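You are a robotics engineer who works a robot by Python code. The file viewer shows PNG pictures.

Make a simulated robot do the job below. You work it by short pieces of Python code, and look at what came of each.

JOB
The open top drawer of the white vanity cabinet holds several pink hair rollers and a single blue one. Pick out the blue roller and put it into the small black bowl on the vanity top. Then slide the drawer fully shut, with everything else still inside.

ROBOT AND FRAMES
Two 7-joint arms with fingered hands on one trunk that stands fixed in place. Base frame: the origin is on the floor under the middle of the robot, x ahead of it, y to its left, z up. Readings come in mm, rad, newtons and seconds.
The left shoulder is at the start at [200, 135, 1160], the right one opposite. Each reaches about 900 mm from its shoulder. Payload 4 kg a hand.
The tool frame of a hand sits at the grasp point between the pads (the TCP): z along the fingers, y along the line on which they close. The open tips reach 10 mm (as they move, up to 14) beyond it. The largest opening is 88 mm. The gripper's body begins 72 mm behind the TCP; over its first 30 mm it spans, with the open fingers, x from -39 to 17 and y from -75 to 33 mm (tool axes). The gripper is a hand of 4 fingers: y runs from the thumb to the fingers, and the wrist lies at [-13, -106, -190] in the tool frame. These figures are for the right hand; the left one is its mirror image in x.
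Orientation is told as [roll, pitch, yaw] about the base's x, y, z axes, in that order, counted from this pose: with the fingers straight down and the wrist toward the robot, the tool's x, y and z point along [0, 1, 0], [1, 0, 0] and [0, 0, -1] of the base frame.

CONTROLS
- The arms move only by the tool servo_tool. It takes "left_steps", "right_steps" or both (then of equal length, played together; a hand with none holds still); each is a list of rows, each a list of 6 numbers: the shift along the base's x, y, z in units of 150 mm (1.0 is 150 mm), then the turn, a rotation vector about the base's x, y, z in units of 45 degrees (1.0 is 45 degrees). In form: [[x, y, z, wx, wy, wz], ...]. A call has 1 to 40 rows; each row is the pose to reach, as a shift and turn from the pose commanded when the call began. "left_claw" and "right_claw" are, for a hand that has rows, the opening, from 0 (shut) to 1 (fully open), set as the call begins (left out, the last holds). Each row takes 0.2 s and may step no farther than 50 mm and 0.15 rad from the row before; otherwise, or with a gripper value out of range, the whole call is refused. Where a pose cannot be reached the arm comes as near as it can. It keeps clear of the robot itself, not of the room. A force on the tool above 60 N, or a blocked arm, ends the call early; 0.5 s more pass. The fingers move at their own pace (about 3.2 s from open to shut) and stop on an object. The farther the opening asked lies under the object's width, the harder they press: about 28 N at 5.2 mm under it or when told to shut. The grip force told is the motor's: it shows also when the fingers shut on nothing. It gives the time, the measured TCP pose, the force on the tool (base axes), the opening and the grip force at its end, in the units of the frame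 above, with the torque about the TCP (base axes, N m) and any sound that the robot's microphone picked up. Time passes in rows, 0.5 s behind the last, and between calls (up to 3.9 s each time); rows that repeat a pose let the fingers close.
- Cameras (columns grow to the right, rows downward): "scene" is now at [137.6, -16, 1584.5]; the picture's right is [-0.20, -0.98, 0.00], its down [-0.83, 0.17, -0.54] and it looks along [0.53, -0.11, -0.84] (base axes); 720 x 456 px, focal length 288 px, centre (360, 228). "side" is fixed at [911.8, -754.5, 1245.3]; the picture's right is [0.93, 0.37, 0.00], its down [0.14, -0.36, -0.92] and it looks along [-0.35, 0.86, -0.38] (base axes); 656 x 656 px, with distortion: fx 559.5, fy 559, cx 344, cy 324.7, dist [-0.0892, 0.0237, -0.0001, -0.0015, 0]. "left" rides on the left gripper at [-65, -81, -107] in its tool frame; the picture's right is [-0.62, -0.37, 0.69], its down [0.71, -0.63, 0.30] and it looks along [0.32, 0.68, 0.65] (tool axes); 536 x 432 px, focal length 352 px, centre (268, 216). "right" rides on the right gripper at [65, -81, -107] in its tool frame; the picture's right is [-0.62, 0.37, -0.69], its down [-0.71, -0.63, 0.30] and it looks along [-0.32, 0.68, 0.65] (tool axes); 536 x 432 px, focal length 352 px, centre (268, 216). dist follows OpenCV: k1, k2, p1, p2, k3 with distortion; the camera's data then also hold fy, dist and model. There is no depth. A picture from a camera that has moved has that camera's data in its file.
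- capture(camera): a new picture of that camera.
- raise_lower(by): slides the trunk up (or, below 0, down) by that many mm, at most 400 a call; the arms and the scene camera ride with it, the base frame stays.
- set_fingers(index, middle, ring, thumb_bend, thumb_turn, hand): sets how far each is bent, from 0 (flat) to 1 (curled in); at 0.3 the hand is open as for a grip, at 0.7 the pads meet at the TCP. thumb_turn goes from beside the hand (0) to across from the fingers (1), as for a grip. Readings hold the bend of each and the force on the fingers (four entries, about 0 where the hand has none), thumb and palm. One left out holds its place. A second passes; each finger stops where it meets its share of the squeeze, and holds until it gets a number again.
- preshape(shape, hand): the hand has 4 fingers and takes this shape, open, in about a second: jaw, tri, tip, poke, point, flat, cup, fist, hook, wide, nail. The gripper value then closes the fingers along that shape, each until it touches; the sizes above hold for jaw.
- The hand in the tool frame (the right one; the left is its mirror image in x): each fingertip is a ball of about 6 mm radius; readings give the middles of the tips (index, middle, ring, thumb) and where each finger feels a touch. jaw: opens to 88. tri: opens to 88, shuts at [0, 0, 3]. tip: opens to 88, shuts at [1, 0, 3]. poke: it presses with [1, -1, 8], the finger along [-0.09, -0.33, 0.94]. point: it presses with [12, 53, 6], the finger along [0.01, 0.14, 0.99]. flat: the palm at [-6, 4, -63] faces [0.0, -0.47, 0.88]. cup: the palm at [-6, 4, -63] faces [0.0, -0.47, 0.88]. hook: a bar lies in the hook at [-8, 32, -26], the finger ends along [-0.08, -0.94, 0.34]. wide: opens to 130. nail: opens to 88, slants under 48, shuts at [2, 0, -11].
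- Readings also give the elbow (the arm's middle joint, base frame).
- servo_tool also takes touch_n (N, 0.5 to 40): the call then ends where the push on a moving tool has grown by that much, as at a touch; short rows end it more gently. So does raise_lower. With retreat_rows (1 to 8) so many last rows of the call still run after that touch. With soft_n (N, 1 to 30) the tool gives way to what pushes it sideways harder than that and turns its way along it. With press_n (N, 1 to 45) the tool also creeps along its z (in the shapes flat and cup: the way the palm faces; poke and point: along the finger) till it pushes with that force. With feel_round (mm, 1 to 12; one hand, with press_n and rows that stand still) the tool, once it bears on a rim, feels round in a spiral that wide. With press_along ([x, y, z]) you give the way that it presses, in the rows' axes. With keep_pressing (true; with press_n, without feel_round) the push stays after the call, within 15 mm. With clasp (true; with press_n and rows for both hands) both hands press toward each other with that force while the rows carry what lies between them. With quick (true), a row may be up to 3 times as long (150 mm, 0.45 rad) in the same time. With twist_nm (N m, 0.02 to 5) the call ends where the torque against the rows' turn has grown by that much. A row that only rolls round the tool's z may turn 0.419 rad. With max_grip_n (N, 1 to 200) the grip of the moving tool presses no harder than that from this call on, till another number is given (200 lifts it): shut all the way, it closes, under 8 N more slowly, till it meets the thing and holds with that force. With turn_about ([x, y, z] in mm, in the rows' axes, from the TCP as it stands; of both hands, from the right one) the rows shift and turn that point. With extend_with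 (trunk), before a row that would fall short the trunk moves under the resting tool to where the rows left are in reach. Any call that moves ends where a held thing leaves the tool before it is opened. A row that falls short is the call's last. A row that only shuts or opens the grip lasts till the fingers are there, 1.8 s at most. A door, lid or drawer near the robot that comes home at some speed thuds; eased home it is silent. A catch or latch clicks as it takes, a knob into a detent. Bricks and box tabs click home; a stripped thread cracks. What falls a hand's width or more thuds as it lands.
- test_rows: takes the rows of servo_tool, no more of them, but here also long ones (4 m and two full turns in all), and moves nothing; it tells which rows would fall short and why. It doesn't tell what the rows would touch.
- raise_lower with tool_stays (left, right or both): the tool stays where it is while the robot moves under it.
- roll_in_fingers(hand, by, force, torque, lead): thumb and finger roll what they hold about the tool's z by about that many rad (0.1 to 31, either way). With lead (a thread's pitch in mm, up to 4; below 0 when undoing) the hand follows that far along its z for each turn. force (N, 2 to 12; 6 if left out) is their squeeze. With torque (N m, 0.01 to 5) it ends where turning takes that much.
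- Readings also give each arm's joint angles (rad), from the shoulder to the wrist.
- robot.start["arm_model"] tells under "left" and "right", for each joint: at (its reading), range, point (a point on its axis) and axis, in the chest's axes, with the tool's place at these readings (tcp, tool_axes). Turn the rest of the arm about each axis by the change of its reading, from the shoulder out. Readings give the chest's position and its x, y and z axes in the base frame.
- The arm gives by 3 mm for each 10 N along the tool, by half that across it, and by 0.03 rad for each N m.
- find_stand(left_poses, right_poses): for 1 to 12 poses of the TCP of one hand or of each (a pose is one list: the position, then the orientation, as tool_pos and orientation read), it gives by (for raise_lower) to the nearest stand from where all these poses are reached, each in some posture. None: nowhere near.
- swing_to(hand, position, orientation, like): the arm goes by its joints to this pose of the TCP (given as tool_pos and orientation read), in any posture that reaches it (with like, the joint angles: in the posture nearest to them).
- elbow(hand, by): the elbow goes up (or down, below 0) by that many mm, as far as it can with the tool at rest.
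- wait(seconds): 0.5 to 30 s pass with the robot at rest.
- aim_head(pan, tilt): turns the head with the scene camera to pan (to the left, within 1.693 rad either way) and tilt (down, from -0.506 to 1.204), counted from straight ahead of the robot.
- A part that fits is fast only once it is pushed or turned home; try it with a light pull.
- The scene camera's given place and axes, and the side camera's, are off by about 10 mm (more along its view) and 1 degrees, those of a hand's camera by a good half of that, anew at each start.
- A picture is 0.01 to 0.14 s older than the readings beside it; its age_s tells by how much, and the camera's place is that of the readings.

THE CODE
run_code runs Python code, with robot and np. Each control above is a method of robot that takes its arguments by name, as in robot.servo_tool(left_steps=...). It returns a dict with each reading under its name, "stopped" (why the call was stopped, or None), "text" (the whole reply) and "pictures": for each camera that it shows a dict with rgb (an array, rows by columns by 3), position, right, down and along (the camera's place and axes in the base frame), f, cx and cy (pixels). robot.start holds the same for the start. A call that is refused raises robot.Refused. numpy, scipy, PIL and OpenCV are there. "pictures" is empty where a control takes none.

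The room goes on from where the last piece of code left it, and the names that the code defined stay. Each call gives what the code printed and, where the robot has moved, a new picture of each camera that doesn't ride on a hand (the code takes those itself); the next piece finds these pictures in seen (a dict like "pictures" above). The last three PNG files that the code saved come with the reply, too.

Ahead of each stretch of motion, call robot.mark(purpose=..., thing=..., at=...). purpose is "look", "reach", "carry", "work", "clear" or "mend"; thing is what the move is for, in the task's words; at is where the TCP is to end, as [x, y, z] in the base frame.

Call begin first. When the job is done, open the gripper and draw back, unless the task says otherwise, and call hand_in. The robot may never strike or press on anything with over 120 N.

Request:
begin()

```text
The code runs in /workdir/runs/start0.
clock: 0.0
left_tool_pos: [594.8, 145.6, 1177.1]
left_orientation: [0.0, 0.003, 0.0]
left_contact_force: [-0.8, 0.0, 0.4]
left_torque: [0.01, -0.02, -0.03]
left_width: 87.6
left_finger_force: 0.1
left_shape: jaw
left_bend: [0.3, 0.3, 0.3, 0.3, 0.97]
left_finger forces: [0.0, 0.0, 0.0, 0.0, 0.0, 0.0]
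left_fingertips: [[-5.5, 49.4, 1.2], [9.5, 50.2, 3.1], [23.6, 50.1, -0.4], [0.0, -49.5, 1.4]]
left_joint angles: [-0.026, -0.084, -0.101, 2.271, 0.124, 0.314, -0.182]
left_elbow: [207.0, 140.5, 1521.6]
right_tool_pos: [523.7, -330.1, 1177.3]
right_orientation: [-0.001, 0.003, -0.001]
right_contact_force: [-0.9, 1.2, 0.2]
right_torque: [0.01, -0.03, 0.02]
right_width: 87.5
right_finger_force: 0.0
right_shape: jaw
right_bend: [0.3, 0.3, 0.3, 0.3, 0.97]
right_finger forces: [0.0, 0.0, 0.1, 0.0, 0.0, 0.1]
right_fingertips: [[5.3, 49.6, 2.1], [-9.8, 50.0, 2.3], [-22.9, 49.6, 0.3], [-0.5, -49.8, 1.1]]
right_joint angles: [0.26, -0.059, -0.487, 2.238, 0.757, 0.595, -1.314]
right_elbow: [204.5, -153.5, 1521.1]
trunk travel left (down, up): [-615.0, 155.0]
chest position: [201.2, -0.7, 1158.8]
chest axes: [[1.0, 0.0, -0.0011], [0.0, 1.0, 0.0001], [0.0011, -0.0001, 1.0]]
head pan, tilt: [-0.206, 1.004]
at 0 s; pictures: scene, side
```

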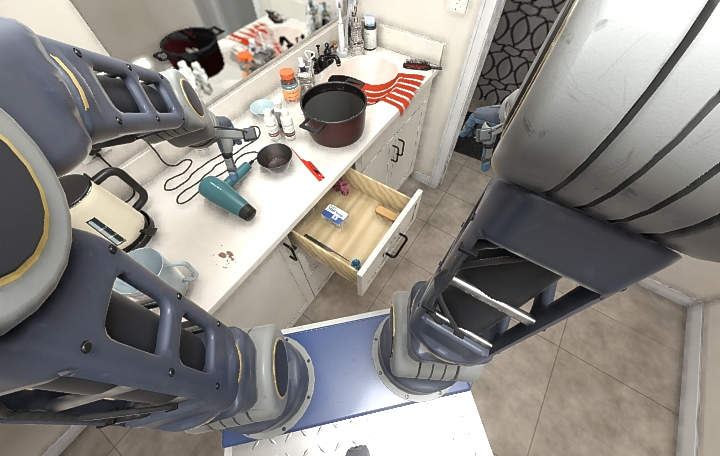

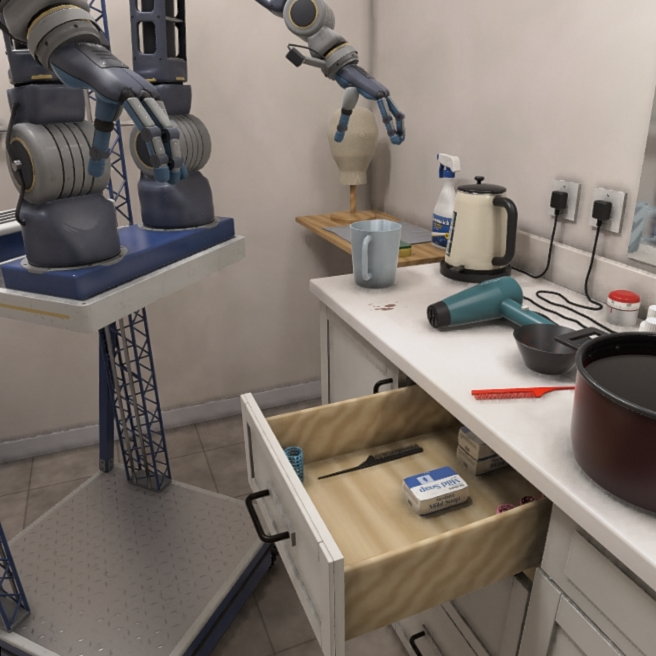

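```python
from PIL import Image
import cv2
print(robot.start.keys())
for k,p in robot.start['pictures'].items():
    print(k,{a:b for a,b in p.items() if a!='rgb'})
print(robot.start['arm_model'])
P0=robot.start['pictures']
def crop(p,box,s,name):
    im=Image.fromarray(np.array(p['rgb']).astype(np.uint8)).crop(box)
    im=im.resize((int(im.width*s),int(im.height*s)),Image.LANCZOS); im.save(name)
crop(P0['scene'],(240,120,440,310),5,'a.png')
crop(P0['side'],(230,370,430,570),5,'b.png')
crop(P0['side'],(400,290,656,546),4,'c.png')
```

```text
dict_keys(['stopped', 'text', 'clock', 'left_tool_pos', 'left_orientation', 'left_contact_force', 'left_torque', 'left_width', 'left_finger_force', 'left_shape', 'left_bend', 'left_finger forces', 'left_fingertips', 'left_joint angles', 'left_elbow', 'right_tool_pos', 'right_orientation', 'right_contact_force', 'right_torque', 'right_width', 'right_finger_force', 'right_shape', 'right_bend', 'right_finger forces', 'right_fingertips', 'right_joint angles', 'right_elbow', 'trunk travel left (down, up)', 'chest position', 'chest axes', 'head pan, tilt', 'pictures', 'arm_model'])
scene {'position': array([ 137.6,  -16. , 1584.5]), 'right': array([-2.045e-01, -9.789e-01,  1.000e-04]), 'down': array([-0.8261,  0.1726, -0.5365]), 'along': array([ 0.5251, -0.1098, -0.8439]), 'f': 287.6, 'cx': 360.0, 'cy': 228.0, 'age_s': 0.021}
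right {'position': array([ 443.2, -264.4, 1284.7]), 'right': array([ 0.3691, -0.6196,  0.6927]), 'down': array([-0.6306, -0.7145, -0.3031]), 'along': array([ 0.6827, -0.325 , -0.6544]), 'f': 352.5, 'cx': 268.0, 'cy': 216.0, 'age_s': 0.018}
left {'position': array([ 514. ,   80.4, 1285. ]), 'right': array([-0.369 , -0.6196, -0.6928]), 'down': array([-0.6306,  0.7145, -0.303 ]), 'along': array([ 0.6827,  0.3251, -0.6544]), 'f': 352.5, 'cx': 268.0, 'cy': 216.0, 'age_s': 0.035}
side {'position': array([ 911.8, -754.5, 1245.3]), 'right': array([0.9273, 0.3743, 0.    ]), 'down': array([ 0.1434, -0.3554, -0.9237]), 'along': array([-0.3457,  0.8565, -0.3832]), 'f': 559.5, 'cx': 344.0, 'cy': 324.7, 'fy': 559.0, 'dist': array([-0.0892,  0.0237, -0.0001, -0.0015,  0.    ]), 'model': 'radial', 'age_s': 0.088}
{'left': {'at': [-0.02566, -0.08465, -0.10053, 2.27032, 0.12305, 0.31346, -0.18169], 'range': [[-2.16421, 2.16421], [-1.46608, 2.05949], [-2.56563, 2.56563], [0.03491, 2.56563], [-2.86234, 2.86234], [-2.00713, 2.00713], [-3.00197, 3.00197]], 'point': [[-1.1, 135.1, -149.5], [-1.3, 135.1, 0.5], [-10.5, 135.4, 108.2], [4.7, 138.7, 362.7], [109.3, 146.3, 334.0], [286.5, 158.4, 208.8], [328.7, 158.4, 152.9]], 'axis': [[-0.0011, 0.0001, 1.0], [0.0257, 0.9997, -0.0001], [0.0855, -0.0023, -0.9963], [-0.0743, 0.9972, -0.0087], [-0.8153, -0.0558, 0.5763], [-0.1442, 0.9835, -0.1089], [-0.6027, 0.0, 0.798]], 'slides': [False, False, False, False, False, False, False], 'tcp': [392.6, 145.8, 19.1], 'tool_axes': [[-0.0001, 1.0, 0.0], [1.0, 0.0001, 0.0011], [0.0011, 0.0, -1.0]]}, 'right': {'at': [0.26023, -0.05934, -0.48625, 2.23681, 0.75782, 0.59551, -1.31476], 'range': [[-2.16421, 2.16421], [-1.46608, 2.05949], [-2.56563, 2.56563], [0.03491, 2.56563], [-2.86234, 2.86234], [-2.00713, 2.00713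], [-3.00197, 3.00197]], 'point': [[-1.1, -134.9, -149.5], [-1.3, -134.9, 0.5], [-7.6, -133.2, 108.4], [4.8, -154.5, 362.2], [82.4, -225.1, 333.7], [215.5, -343.1, 208.8], [257.6, -343.1, 152.9]], 'axis': [[0.0011, -0.0001, -1.0], [0.2573, 0.9663, 0.0002], [-0.0584, 0.0154, 0.9982], [0.6782, 0.7343, 0.0284], [0.6121, -0.5431, -0.5748], [0.7721, 0.2534, 0.5828], [0.6025, -0.0006, -0.7981]], 'slides': [False, False, False, False, False, False, False], 'tcp': [321.5, -330.6, 19.1], 'tool_axes': [[0.0002, 1.0, -0.0006], [1.0, -0.0002, 0.0009], [0.0009, -0.0006, -1.0]]}}
at 0 s; pictures: a.png, b.png, c.png
```

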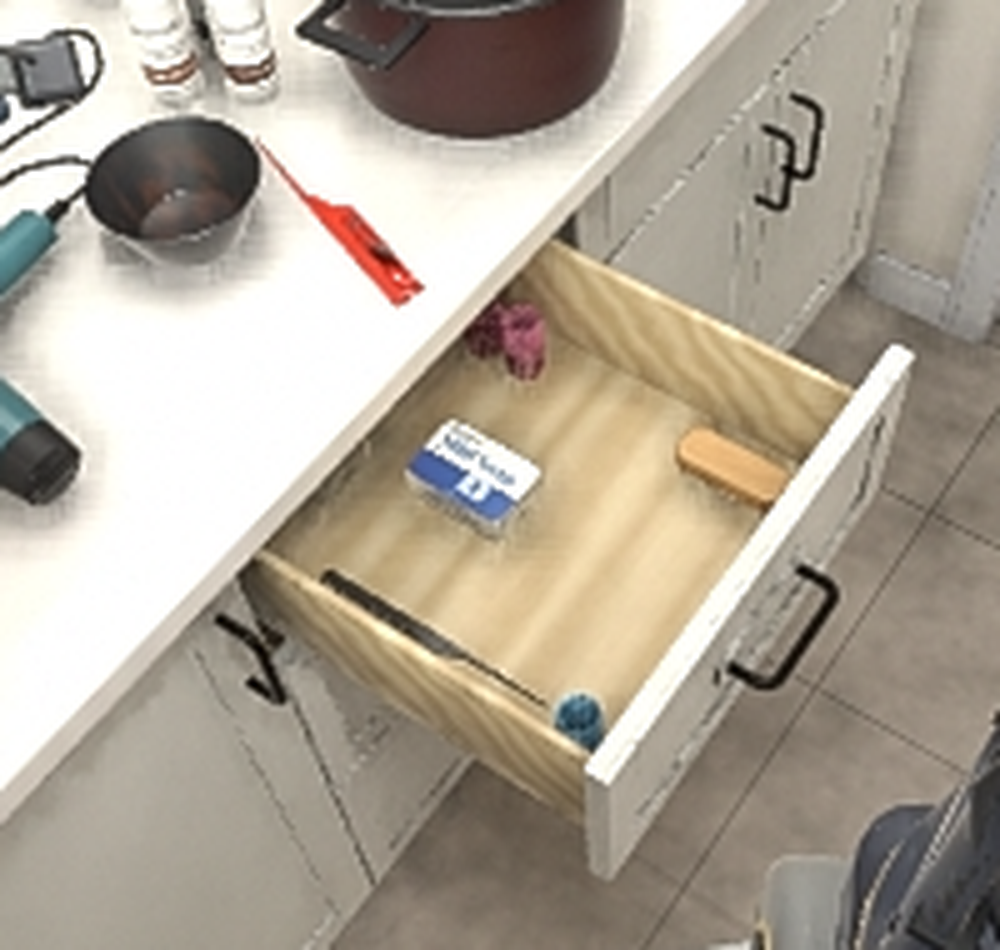

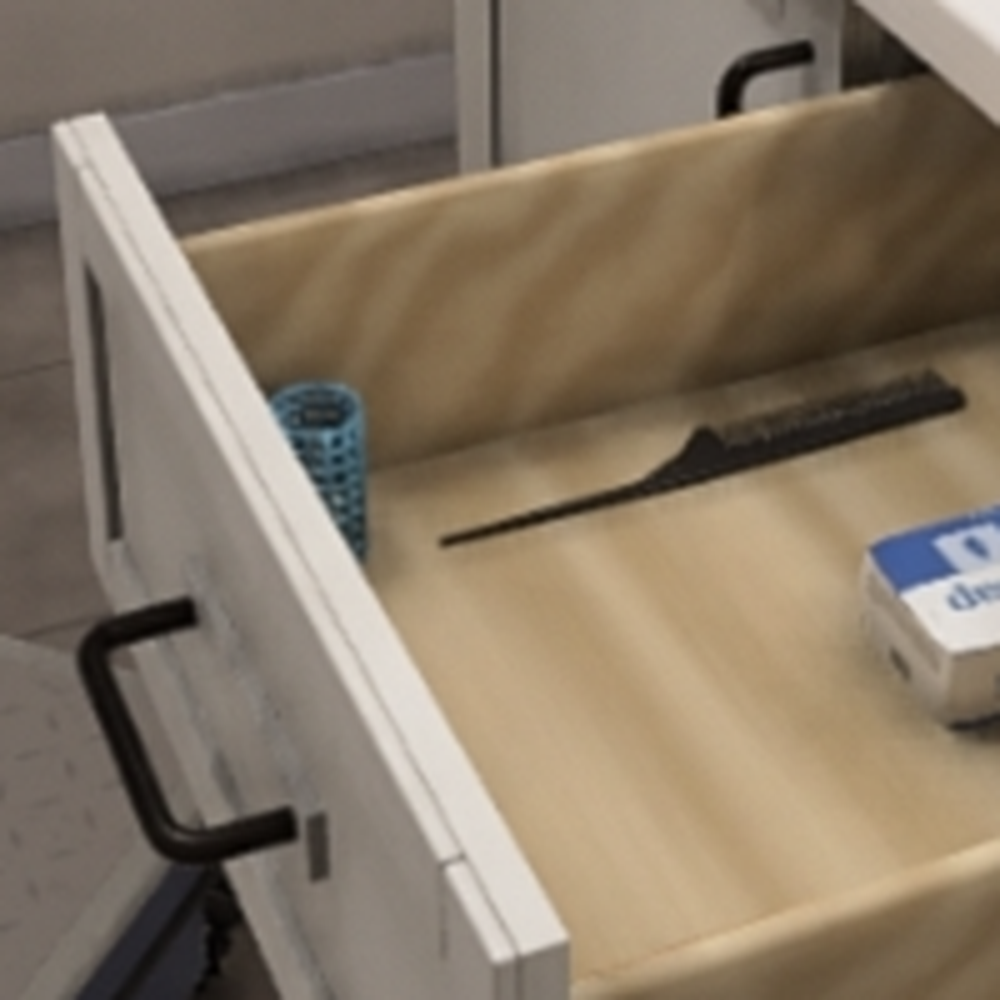

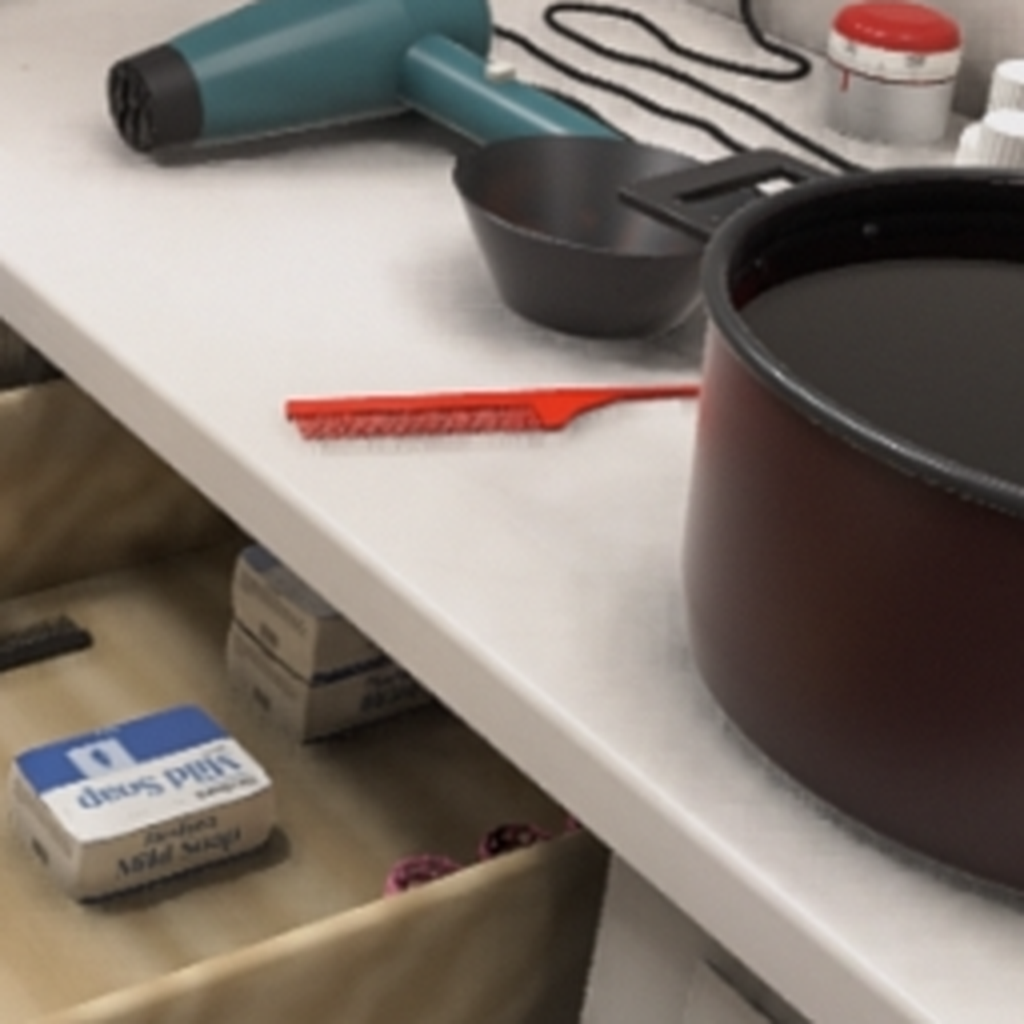

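```python
def ray(p,uv):
    u,v=uv
    fx=p['f']; fy=p.get('fy',fx)
    if 'dist' in p and p['dist'] is not None:
        K=np.array([[fx,0,p['cx']],[0,fy,p['cy']],[0,0,1]])
        x,y=cv2.undistortPoints(np.array([[[u,v]]],float),K,np.array(p['dist'],float))[0,0]
    else:
        x,y=(u-p['cx'])/fx,(v-p['cy'])/fy
    d=np.array(p['along'])+x*np.array(p['right'])+y*np.array(p['down'])
    return np.array(p['position'],float),d/np.linalg.norm(d)
def proj(p,X):
    d=np.array(X,float)-np.array(p['position'])
    z=d@np.array(p['along']); x=d@np.array(p['right'])/z; y=d@np.array(p['down'])/z
    if 'dist' in p and p['dist'] is not None:
        k1,k2,p1,p2,k3=p['dist']; r2=x*x+y*y
        f=1+k1*r2+k2*r2**2+k3*r2**3
        x,y=x*f+2*p1*x*y+p2*(r2+2*x*x), y*f+p1*(r2+2*y*y)+2*p2*x*y
    return np.array([p['cx']+p['f']*x,p['cy']+p.get('fy',p['f'])*y])
def tri(*obs):
    A=np.zeros((3,3));b=np.zeros(3);R=[ray(p,uv) for p,uv in obs]
    for o,d in R:
        M=np.eye(3)-np.outer(d,d);A+=M;b+=M@o
    X=np.linalg.solve(A,b)
    return X.round(1),[round(float(np.linalg.norm(np.cross(X-o,d))),1) for o,d in R]
def onz(p,uv,z):
    o,d=ray(p,uv); return (o+d*(z-o[2])/d[2]).round(1)
sc,sd=P0['scene'],P0['side']
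A=lambda x,y:(240+x/5,120+y/5)
B=lambda x,y:(230+x/5,370+y/5)
C=lambda x,y:(400+x/4,290+y/4)
pts={'roller top':(A(579,713),B(317,403)),
'front near top outer':(A(606,785),B(54,125)),
'front near top inner':(A(586,771),B(103,115)),
'front far top outer':(A(914,355),B(497,964)),
'front far top inner':(A(895,344),B(567,941)),
'handle near root':(A(733,670),B(190,610)),
'handle far root':(A(802,570),B(293,825)),
'handle near corner':(A(765,685),B(88,645)),
'handle far corner':(A(835,590),B(175,845)),
'comb tip':(A(545,703),B(441,543)),
'red comb end':(A(400,304),C(288,405)),
'bowl rim c':(A(174,179),C(598,195)),
'soap c':(A(473,470),C(140,772)),
}
for k,(a,b) in pts.items(): print(k,tri((sc,a),(sd,b)))
Image.fromarray(P0['left']['rgb']).resize((1072,864)).save('a.png')
Image.fromarray(P0['right']['rgb']).resize((1072,864)).save('b.png')
crop(P0['side'],(0,0,420,300),2.5,'c.png')
```

```text
roller top (array([551.9, -86.6, 710.6]), [2.1, 2.1])
front near top outer (array([461.9, -86.8, 795.2]), [0.8, 0.8])
front near top inner (array([473.3, -76.6, 795.7]), [1.5, 1.5])
front far top outer (array([ 734.6, -364. ,  800.5]), [3.6, 3.6])
front far top inner (array([ 746.1, -353.7,  801.5]), [3.5, 3.5])
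handle near root (array([ 563.1, -194.6,  710.9]), [3.7, 3.7])
handle far root (array([ 630.5, -262.2,  711.6]), [4.4, 4.4])
handle near corner (array([ 545.1, -215.3,  710. ]), [0.1, 0.1])
handle far corner (array([ 607.4, -280.7,  713.5]), [2.8, 2.8])
comb tip (array([589.3, -70.2, 654.5]), [0.2, 0.2])
red comb end (array([817.2, -17.6, 840.3]), [0.8, 0.8])
bowl rim c (array([915.6, 118. , 886.9]), [1.4, 1.4])
soap c (array([779.7, -50.4, 686. ]), [1.1, 1.1])
at 0 s; pictures: a.png, b.png, c.png
```

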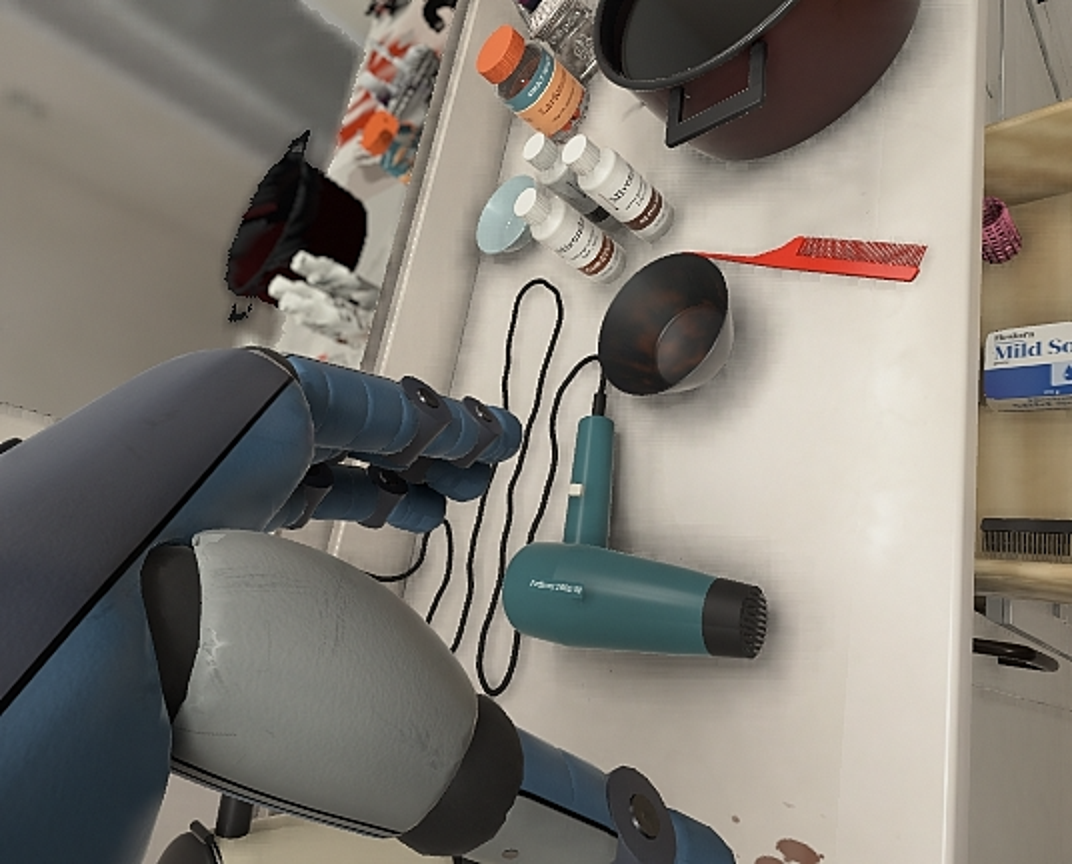

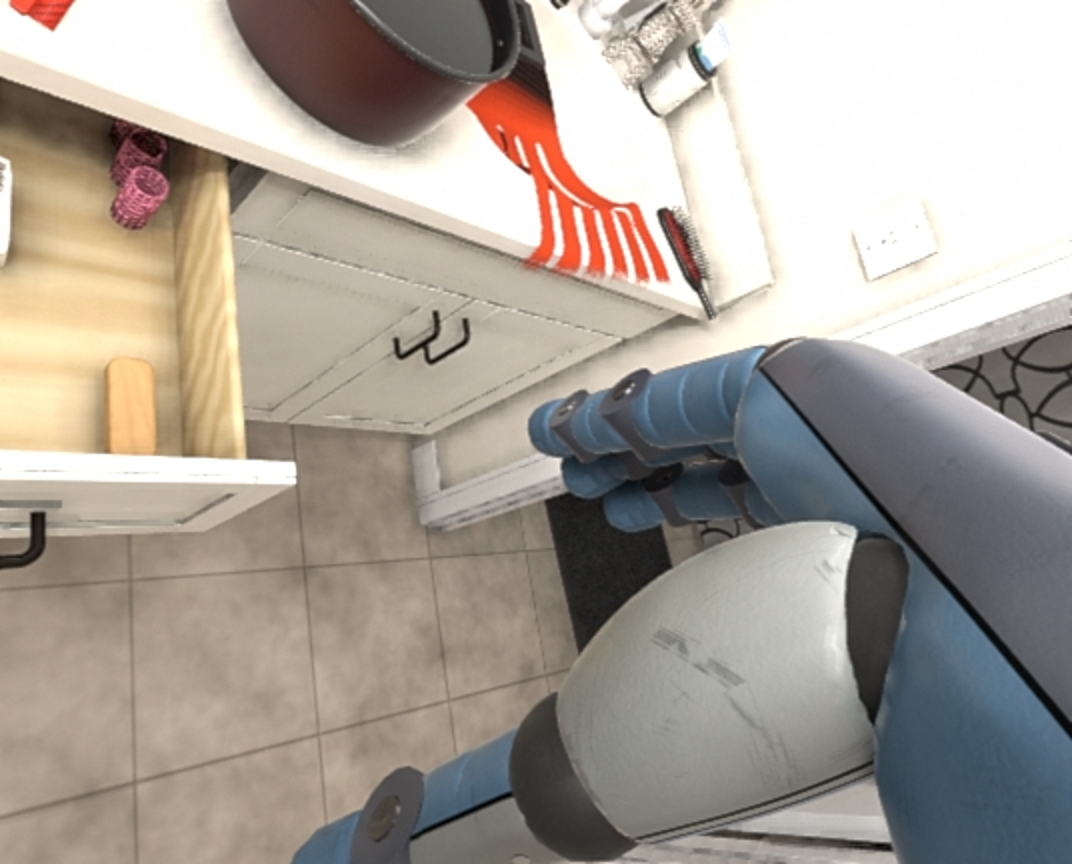

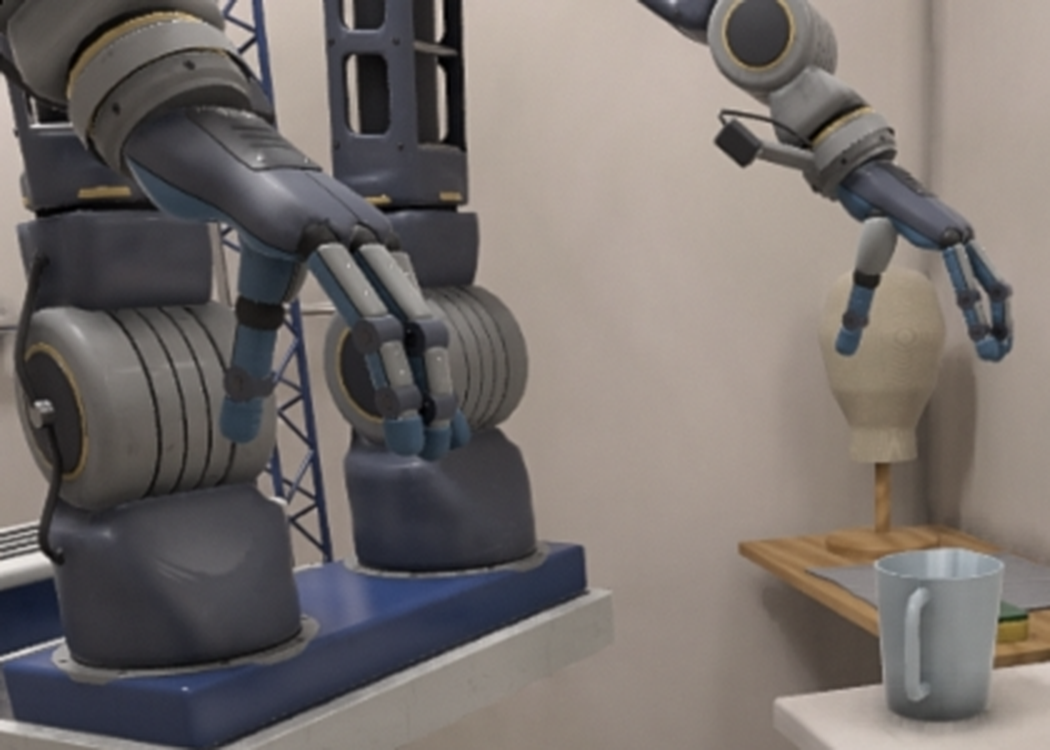

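```python
def avg(cam,n=4):
    ps=[robot.capture(camera=cam)['pictures'][cam] for i in range(n)]
    p=dict(ps[0]); p['rgb']=np.mean([q['rgb'].astype(float) for q in ps],0).round().astype(np.uint8); return p
from PIL import ImageDraw
def gcrop(p,box,s,name,step=10,marks=()):
    im=Image.fromarray(np.array(p['rgb']).astype(np.uint8)).crop(box)
    im=im.resize((int(im.width*s),int(im.height*s)),Image.BICUBIC); d=ImageDraw.Draw(im)
    for x in range(-(-box[0]//step)*step,box[2],step):
        d.line([((x-box[0])*s,0),((x-box[0])*s,8)],fill=(255,255,0)); d.text(((x-box[0])*s+2,8),str(x),fill=(255,0,0))
    for y in range(-(-box[1]//step)*step,box[3],step):
        d.line([(0,(y-box[1])*s),(8,(y-box[1])*s)],fill=(255,255,0)); d.text((10,(y-box[1])*s-5),str(y),fill=(255,0,0))
    for m in marks:
        u,v=proj(p,m); u=(u-box[0])*s; v=(v-box[1])*s
        d.ellipse([u-2,v-2,u+2,v+2],fill=(0,255,0))
    im.save(name)
from scipy.spatial.transform import Rotation as Rot
R0=np.array([[0,1,0],[1,0,0],[0,0,-1]],float).T
def Rof(o): return Rot.from_euler('xyz',o).as_matrix()@R0
def tips(r,h): return np.array(r[h+'_tool_pos'])+np.array(r[h+'_fingertips'])@Rof(r[h+'_orientation']).T
sd=avg('side'); sc=avg('scene')
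T=list(tips(robot.start,'left'))+list(tips(robot.start,'right'))
gcrop(sd,(270,0,430,160),6,'a.png',marks=T)
gcrop(sd,(10,0,210,200),5,'b.png',marks=T)
gcrop(sc,(180,100,300,200),8,'c.png',marks=T)
```

```text
at 0 s; pictures: a.png, b.png, c.png
```

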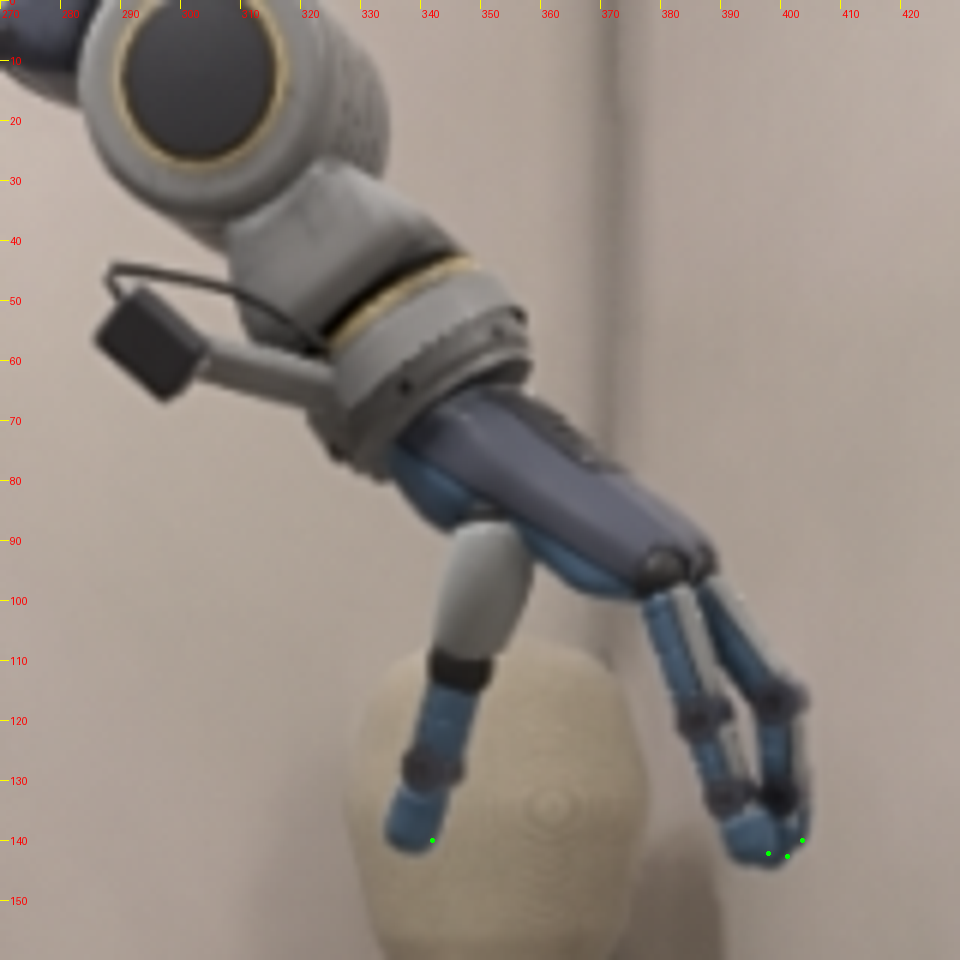

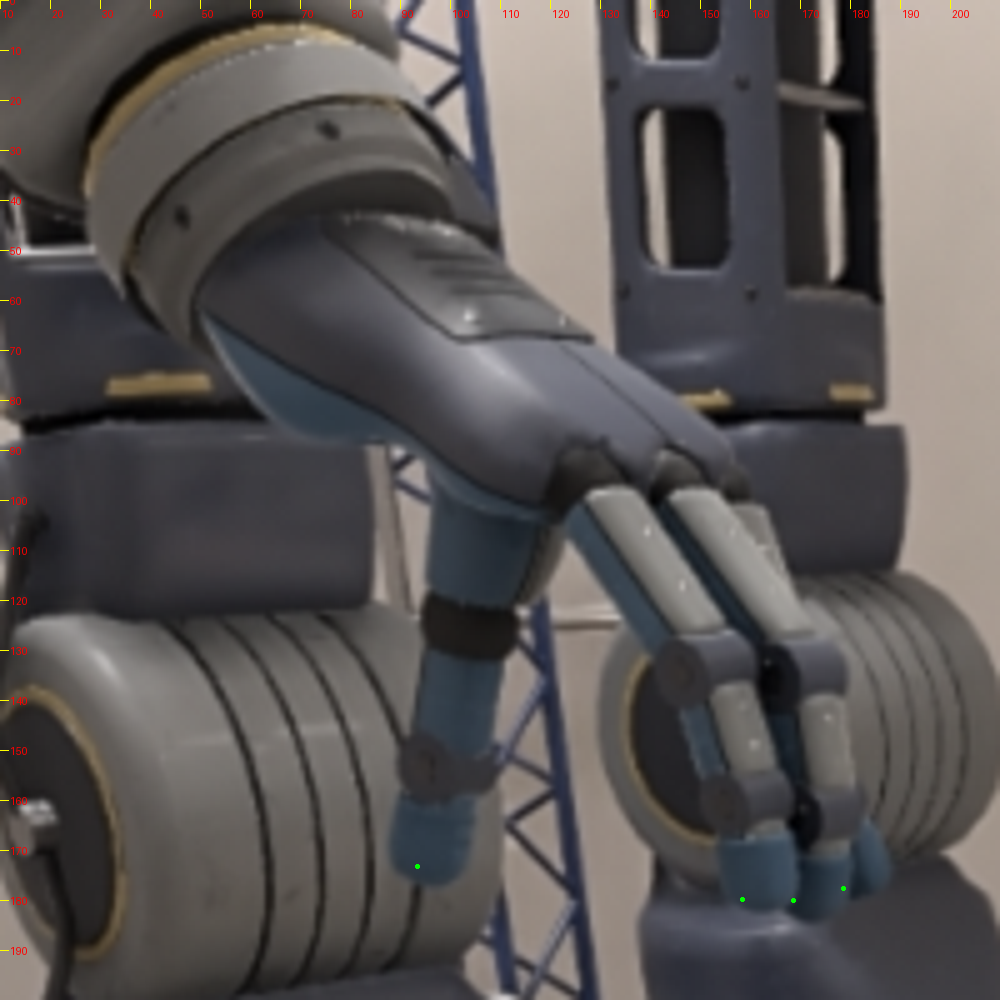

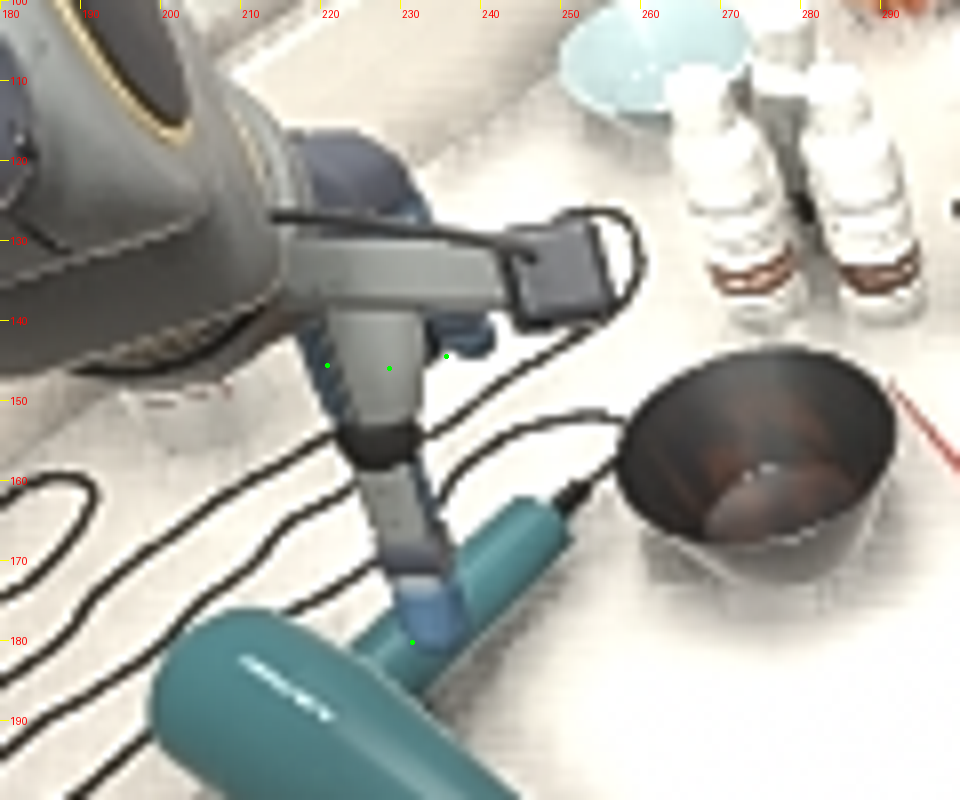

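```python
gcrop(sc,(280,215,380,305),10,'a.png')
gcrop(sd,(230,380,330,500),8,'b.png')
gcrop(sc,(330,155,430,265),9,'c.png')
```

```text
at 0 s; pictures: a.png, b.png, c.png
```

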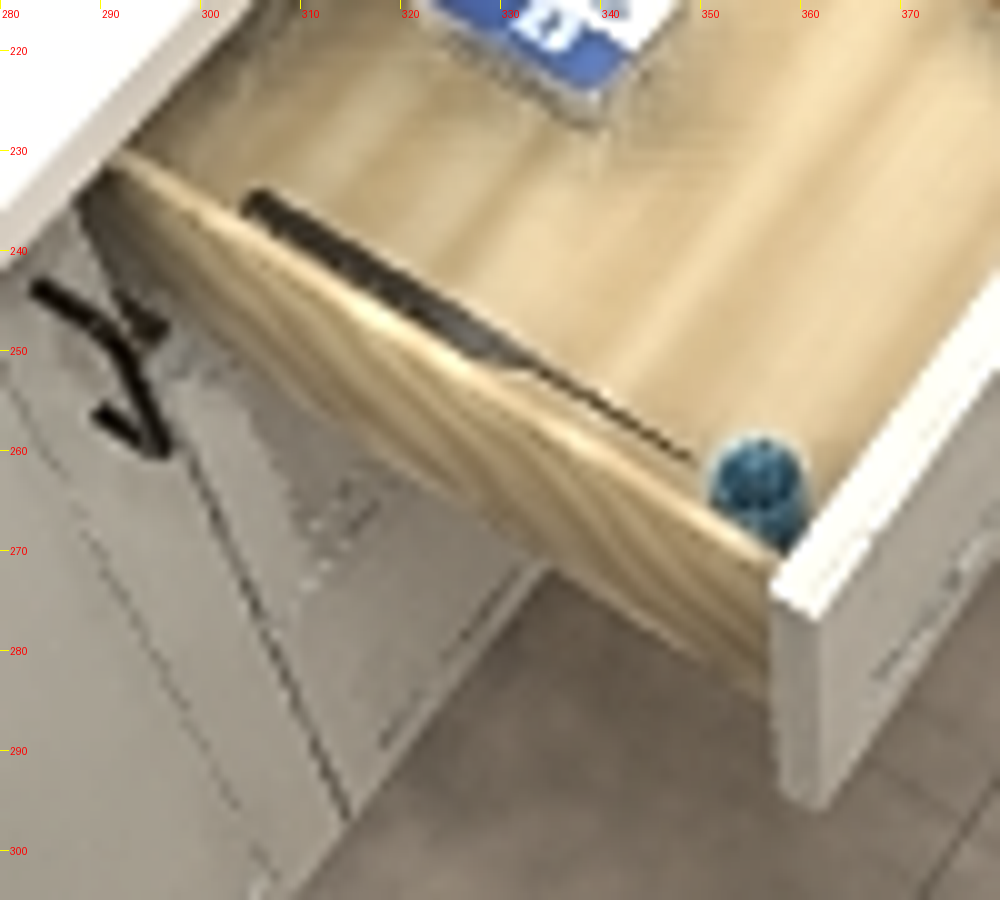

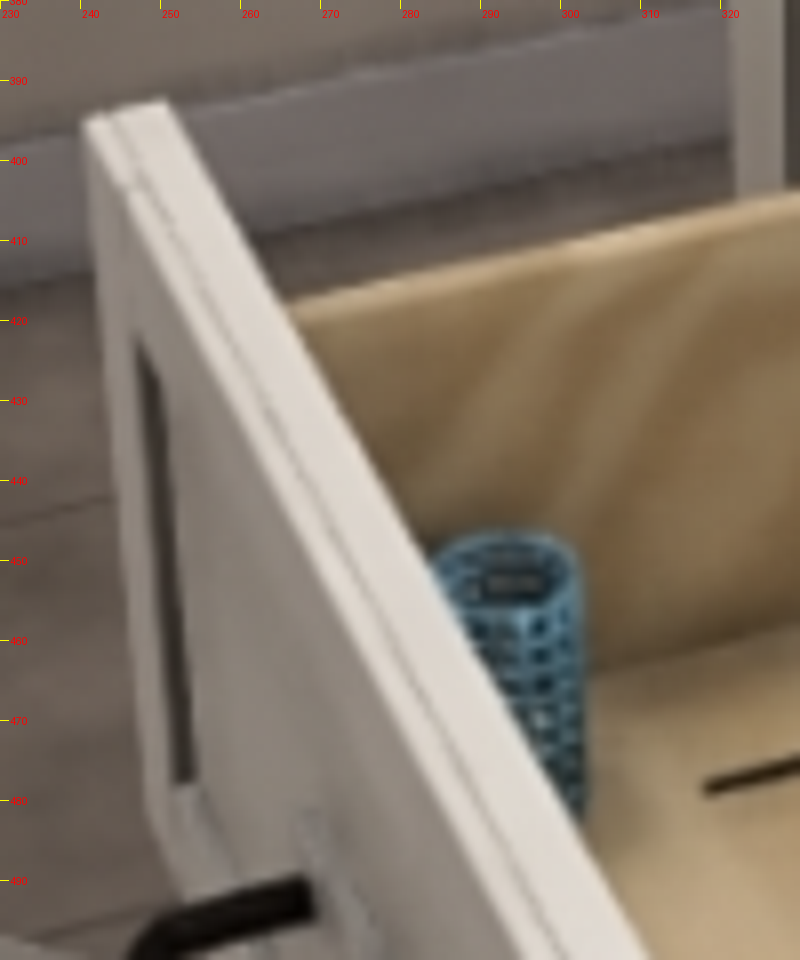

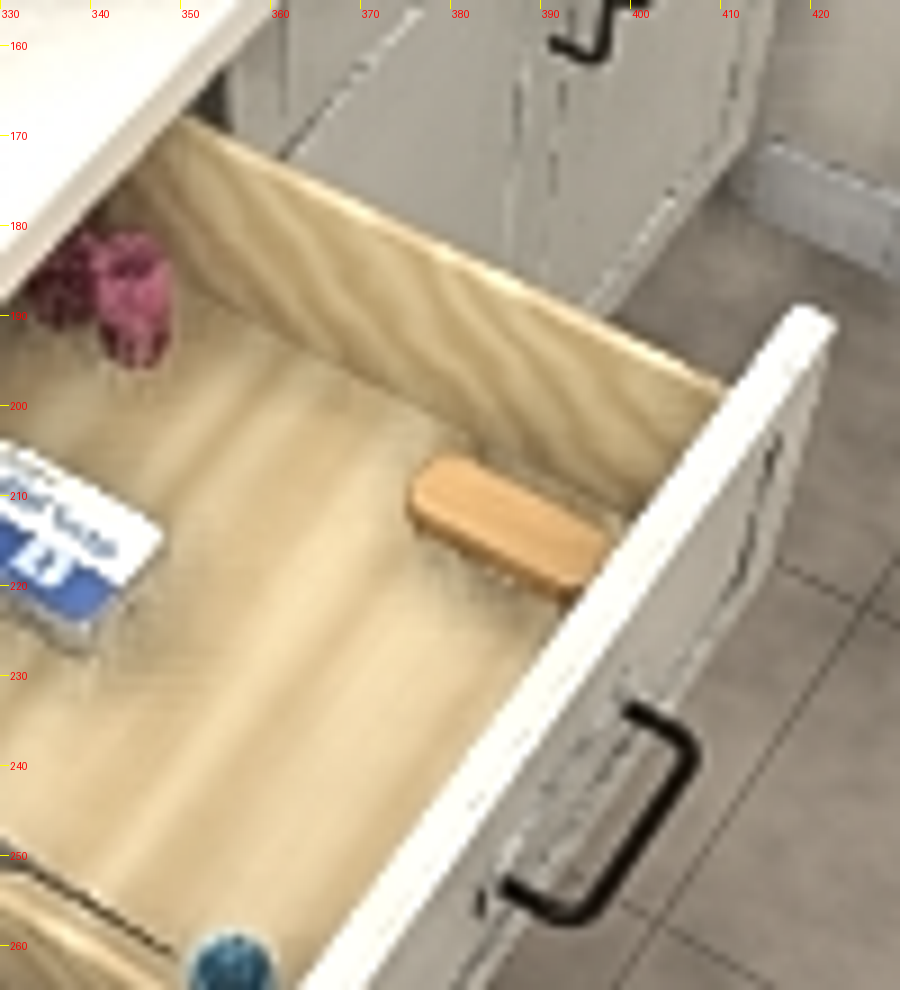

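```python
from scipy.optimize import least_squares
lf,rt=P0['left'],P0['right']
def adj(p,d):
    # d: shift and turn in the camera's own axes
    M=np.array([p['right'],p['down'],p['along']]).T
    M2=M@Rot.from_rotvec(d[3:]).as_matrix()
    q=dict(p); q['position']=np.array(p['position'])+M@d[:3]; q['right'],q['down'],q['along']=M2.T
    return q
views={'sc':('scene',sc),'sd':('side',sd),'lf':('left',lf),'rt':('right',rt)}
camn=['scene','side','left','right']
sig={'scene':[7,7,12,.012,.012,.012],'side':[7,7,12,.012,.012,.012],'left':[4,4,6,.008,.008,.008],'right':[4,4,6,.008,.008,.008]}
par0=dict(ox=473,oy=-77,th=0.78,zt=798,W=388,t=17,ws=25,ts=8,zs=760,zf=650,ri=49,rw=62,rz=711,zc=838,ci=290,hi=-45,hz=712,hl=48,bi=450,bw=170,bz=887,
 ki=87,kw=77,kz=654,q1i=280,q1w=200,q1z=840,s1i=200,s1w=170,s1z=686,s2i=200,s2w=230,pi=290,pw=320,pz=711)
H=lambda x,y:(x/2,y/2)
TL=tips(robot.start,'left');TR=tips(robot.start,'right')
def D(g,i,w,z):
    c,s=np.cos(g['th']),np.sin(g['th'])
    return np.array([g['ox']+c*i+s*w,g['oy']+s*i-c*w,z])
PO=[ # point obs: view, uv, fn, sigma
('sc',(357.1,274.2),lambda g:D(g,0,0,g['zt']),.5),('sd',(250.6,392.6),lambda g:D(g,0,0,g['zt']),.5),
('sc',(361.6,277),lambda g:D(g,-g['t'],0,g['zt']),.5),('sd',(240.3,394.9),lambda g:D(g,-g['t'],0,g['zt']),.5),
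('sc',(418.8,188.6),lambda g:D(g,0,g['W'],g['zt']),.5),('sd',B(568,941),lambda g:D(g,0,g['W'],g['zt']),.5),('rt',H(295,463),lambda g:D(g,0,g['W'],g['zt']),.7),
('sc',(423,190.8),lambda g:D(g,-g['t'],g['W'],g['zt']),.5),('sd',B(496,965),lambda g:D(g,-g['t'],g['W'],g['zt']),.5),('rt',H(297,484),lambda g:D(g,-g['t'],g['W'],g['zt']),.7),
('sc',(355.7,262.9),lambda g:D(g,g['ri'],g['rw'],g['rz']),.5),('sd',(293.3,451.3),lambda g:D(g,g['ri'],g['rw'],g['rz']),.5),
('sc',(349.2,260.9),lambda g:D(g,g['ki'],g['kw'],g['kz']),.7),('sd',(317.8,478.6),lambda g:D(g,g['ki'],g['kw'],g['kz']),.5),
('sc',A(399,305),lambda g:D(g,g['q1i'],g['q1w'],g['q1z']),.8),('sd',C(287,404),lambda g:D(g,g['q1i'],g['q1w'],g['q1z']),.8),('lf',H(915,281),lambda g:D(g,g['q1i'],g['q1w'],g['q1z']),1),
('sc',(274.6,155.6),lambda g:D(g,g['bi'],g['bw'],g['bz']),.8),('sd',C(598,193),lambda g:D(g,g['bi'],g['bw'],g['bz']),2),('lf',H(662,322),lambda g:D(g,g['bi'],g['bw'],g['bz']),1.5),
('sc',(339.2,224.7),lambda g:D(g,g['s1i'],g['s1w'],g['s1z']),.8),('sd',C(12,757),lambda g:D(g,g['s1i'],g['s1w'],g['s1z']),.8),
('sc',(348.5,214.3),lambda g:D(g,g['s2i'],g['s2w'],g['s1z']),.8),('sd',C(76,842),lambda g:D(g,g['s2i'],g['s2w'],g['s1z']),.8),
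('sc',(344.5,184),lambda g:D(g,g['pi'],g['pw'],g['pz']),1),('sd',C(423,877),lambda g:D(g,g['pi'],g['pw'],g['pz']),1),('rt',H(149,183),lambda g:D(g,g['pi'],g['pw'],g['pz']),1),
('sd',(338.7,138.5),lambda g:TL[3],1.2),('sd',(394.8,140.2),lambda g:TL[0],1.5),('sd',(95.5,171.5),lambda g:TR[3],1.5),('sd',(161,176.5),lambda g:TR[2],1.5),('sd',(172,178),lambda g:TR[1],1.5),
('sc',(234.5,178.5),lambda g:TL[3],1.2),('sc',(238.5,142),lambda g:TL[0],1.5),
]
LO=[]
def line(v,uvs,f0,f1,s=.6):
    for uv in uvs: LO.append((v,uv,f0,f1,s))
# near wall top, middle of thickness
nw=(lambda g:D(g,0,g['ws']-g['ts']/2,g['zs']),lambda g:D(g,300,g['ws']-g['ts']/2,g['zs']))
line('sc',[(292,231),(319,247.5),(338,259.2),(356.5,270.8)],*nw)
line('sd',[(267,418.3),(300,411.2),(329,405)],*nw)
fw=(lambda g:D(g,0,g['W']-g['ws']+g['ts']/2,g['zs']),lambda g:D(g,300,g['W']-g['ws']+g['ts']/2,g['zs']))
line('sc',[(351,168.5),(380,183.3),(410,198.5)],*fw)
line('sd',[B(590,995),B(995,853),C(590,832)],*fw,1.2)
line('rt',[H(241,455),H(224,160)],*fw,1.2)
line('sd',[(304,464.5),(329,458.3),B(990,320)],lambda g:D(g,0,g['ws'],g['zf']),lambda g:D(g,300,g['ws'],g['zf']),1)
line('sc',[(352,187),(375,200)],lambda g:D(g,0,g['W']-g['ws'],g['zf']),lambda g:D(g,300,g['W']-g['ws'],g['zf']),1)
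line('rt',[H(183,450),H(175,260)],lambda g:D(g,0,g['W']-g['ws'],g['zf']),lambda g:D(g,300,g['W']-g['ws'],g['zf']),1)
line('rt',[H(5,451)],lambda g:D(g,0,0,g['zt']),lambda g:D(g,0,300,g['zt']))
hb=(lambda g:D(g,g['hi'],0,g['hz']),lambda g:D(g,g['hi'],300,g['hz']))
line('sc',[(405.5,242),(397,253.7)],*hb); line('sd',[B(97,685),B(150,810)],*hb); line('rt',[H(5,562)],*hb,1)
h1=(lambda g:D(g,0,g['W']/2-g['hl'],g['hz']),lambda g:D(g,-50,g['W']/2-g['hl'],g['hz']))
h2=(lambda g:D(g,0,g['W']/2+g['hl'],g['hz']),lambda g:D(g,-50,g['W']/2+g['hl'],g['hz']))
line('sc',[(388,254.8)],*h1); line('sd',[B(160,618)],*h1); line('sc',[(402,234.9)],*h2); line('sd',[B(255,834)],*h2); line('rt',[H(38,530)],*h2,1)
ce=(lambda g:D(g,g['ci'],0,g['zc']),lambda g:D(g,g['ci'],300,g['zc']))
line('sd',[C(0,258),C(500,655),C(940,1010)],*ce,1.5); line('sc',[A(0,790),A(745,0)],*ce,1); line('rt',[H(0,55),H(520,250)],*ce,1.5)
def solve():
    keys=list(par0)
    def unpack(x):
        cal={n:x[6*i:6*i+6] for i,n in enumerate(camn)}
        return cal,dict(zip(keys,x[24:]))
    def res(x):
        cal,g=unpack(x); V={k:adj(p,cal[n]) for k,(n,p) in views.items()}
        r=[cal[n]/np.array(sig[n]) for n in camn]
        for v,uv,f,s in PO: r.append((proj(V[v],f(g))-uv)/s)
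        for v,uv,f0,f1,s in LO:
            o,d=ray(V[v],uv); n=np.cross(f0(g)-o,f1(g)-o); n/=np.linalg.norm(n); r.append([n@d*V[v]['f']/s])
        r.append([(g['ts']-9)/2,(g['kz']-g['zf']-2)/2,(g['q1z']-g['zc']-4)/2,(g['pz']-g['rz'])/3])
        return np.concatenate(r)
    x0=np.r_[np.zeros(24),[par0[k] for k in keys]]
    S=least_squares(res,x0,x_scale='jac',loss='soft_l1')
    cal,g=unpack(S.x); sdv=np.sqrt(np.diag(np.linalg.pinv(S.jac.T@S.jac)))
    print('cost',S.cost,len(S.fun),'max',np.abs(S.fun).max())
    for n in camn: print(n,cal[n].round(3))
    print({k:(round(float(g[k]),3 if k=='th' else 1),round(float(s),1)) for k,s in zip(keys,sdv[24:])})
    return cal,g
cal,G=solve()
print('roller',D(G,G['ri'],G['rw'],G['rz']),'bowl',D(G,G['bi'],G['bw'],G['bz']))
SD=adj(sd,cal['side']);SC=adj(sc,cal['scene']);LF=adj(lf,cal['left'])
# hand outline from the left hand seen from the side
def ony(p,uv,y):
    o,d=ray(p,uv); return o+d*(y-o[1])/d[1]
tp=np.array(robot.start['left_tool_pos'])
for n,(x,y),tx in [('thumb tip back',(385,835),0),('thumb joint back',(402,765),0),('thumb ring back',(428,670),0),('thumb base',(452,535),0),('heel',(400,490),10),('flange low',(380,480),13),('flange low2',(330,455),13),('flange back',(305,410),13),('cam low',(165,402),-70),('cam back',(95,340),-70),('cam top',(140,288),-70),('knuckle',(718,565),10),('finger mid',(808,700),10),('finger tip',(800,850),10),('flange front',(532,370),13)]:
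    X=ony(SD,(270+x/6,y/6),tp[1]+tx); print(n,((X-tp)@R0).round(0))
for uv in [H(599,350),H(727,300),H(690,252),H(635,394)]: print(onz(LF,uv,G['bz']))
for uv in [H(657,355),H(700,306),H(675,381)]: print(onz(LF,uv,G['zc']+4))
for uv in [(284.2,452.5),(302.6,450.5)]: print(onz(SD,uv,G['rz']))
```

```text
cost 14.554041067075595 136 max 2.175776045572831
scene [-1.447 -0.348 -1.561 -0.01  -0.007  0.002]
side [-7.197e+00  6.522e+00 -4.789e+00  2.000e-03  9.000e-03  1.100e-02]
left [ 4.900e-01 -5.108e+00 -3.440e-01  7.000e-03  2.000e-03 -5.000e-03]
right [ 1.374 -1.799  2.126  0.003  0.01  -0.003]
{'ox': (468.2, 2.1), 'oy': (-67.9, 2.8), 'th': (0.776, 0.0), 'zt': (787.9, 2.8), 'W': (392.1, 2.4), 't': (16.7, 0.6), 'ws': (27.1, 1.2), 'ts': (9.4, 1.9), 'zs': (746.0, 3.1), 'zf': (638.1, 4.2), 'ri': (49.7, 1.2), 'rw': (62.2, 1.7), 'rz': (698.1, 3.6), 'zc': (823.0, 3.6), 'ci': (260.8, 3.4), 'hi': (-51.6, 0.9), 'hz': (699.7, 3.5), 'hl': (47.7, 0.9), 'bi': (461.8, 4.2), 'bw': (175.6, 3.0), 'bz': (875.5, 4.2), 'ki': (86.6, 1.5), 'kw': (75.7, 2.3), 'kz': (640.6, 4.3), 'q1i': (292.8, 2.5), 'q1w': (199.7, 2.5), 'q1z': (826.6, 3.0), 's1i': (198.0, 2.2), 's1w': (169.1, 2.4), 's1z': (670.9, 4.1), 's2i': (195.4, 2.2), 's2w': (225.1, 2.5), 'pi': (281.4, 3.0), 'pw': (321.5, 2.5), 'pz': (699.3, 4.0)}
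roller [547.21640536 -77.56239833 698.11460209] bowl [920.87653272 130.08662844 875.53838574]
thumb tip back [  0. -59.   2.]
thumb joint back [  0. -53. -17.]
thumb ring back [  0. -45. -42.]
thumb base [  0. -38. -77.]
heel [ 10. -57. -89.]
flange low [ 13. -64. -92.]
flange low2 [ 13. -79. -99.]
flange back [  13.  -86. -111.]
cam low [ -70.  -89. -109.]
cam back [ -70. -109. -125.]
cam top [ -70.  -95. -137.]
knuckle [ 10.  34. -69.]
finger mid [ 10.  60. -35.]
finger tip [10. 59.  4.]
flange front [  13.  -20. -119.]
[956.8 185.2 875.5]
[887.1  84.7 875.5]
[951.6  76.4 875.5]
[891.6 184.2 875.5]
[947.9 159.5 827. ]
[949.1 104.1 827. ]
[912.1 162.6 827. ]
[534.9 -86.  698.1]
[560.8 -70.  698.1]
at 0 s; pictures: none, as the robot has not moved
```

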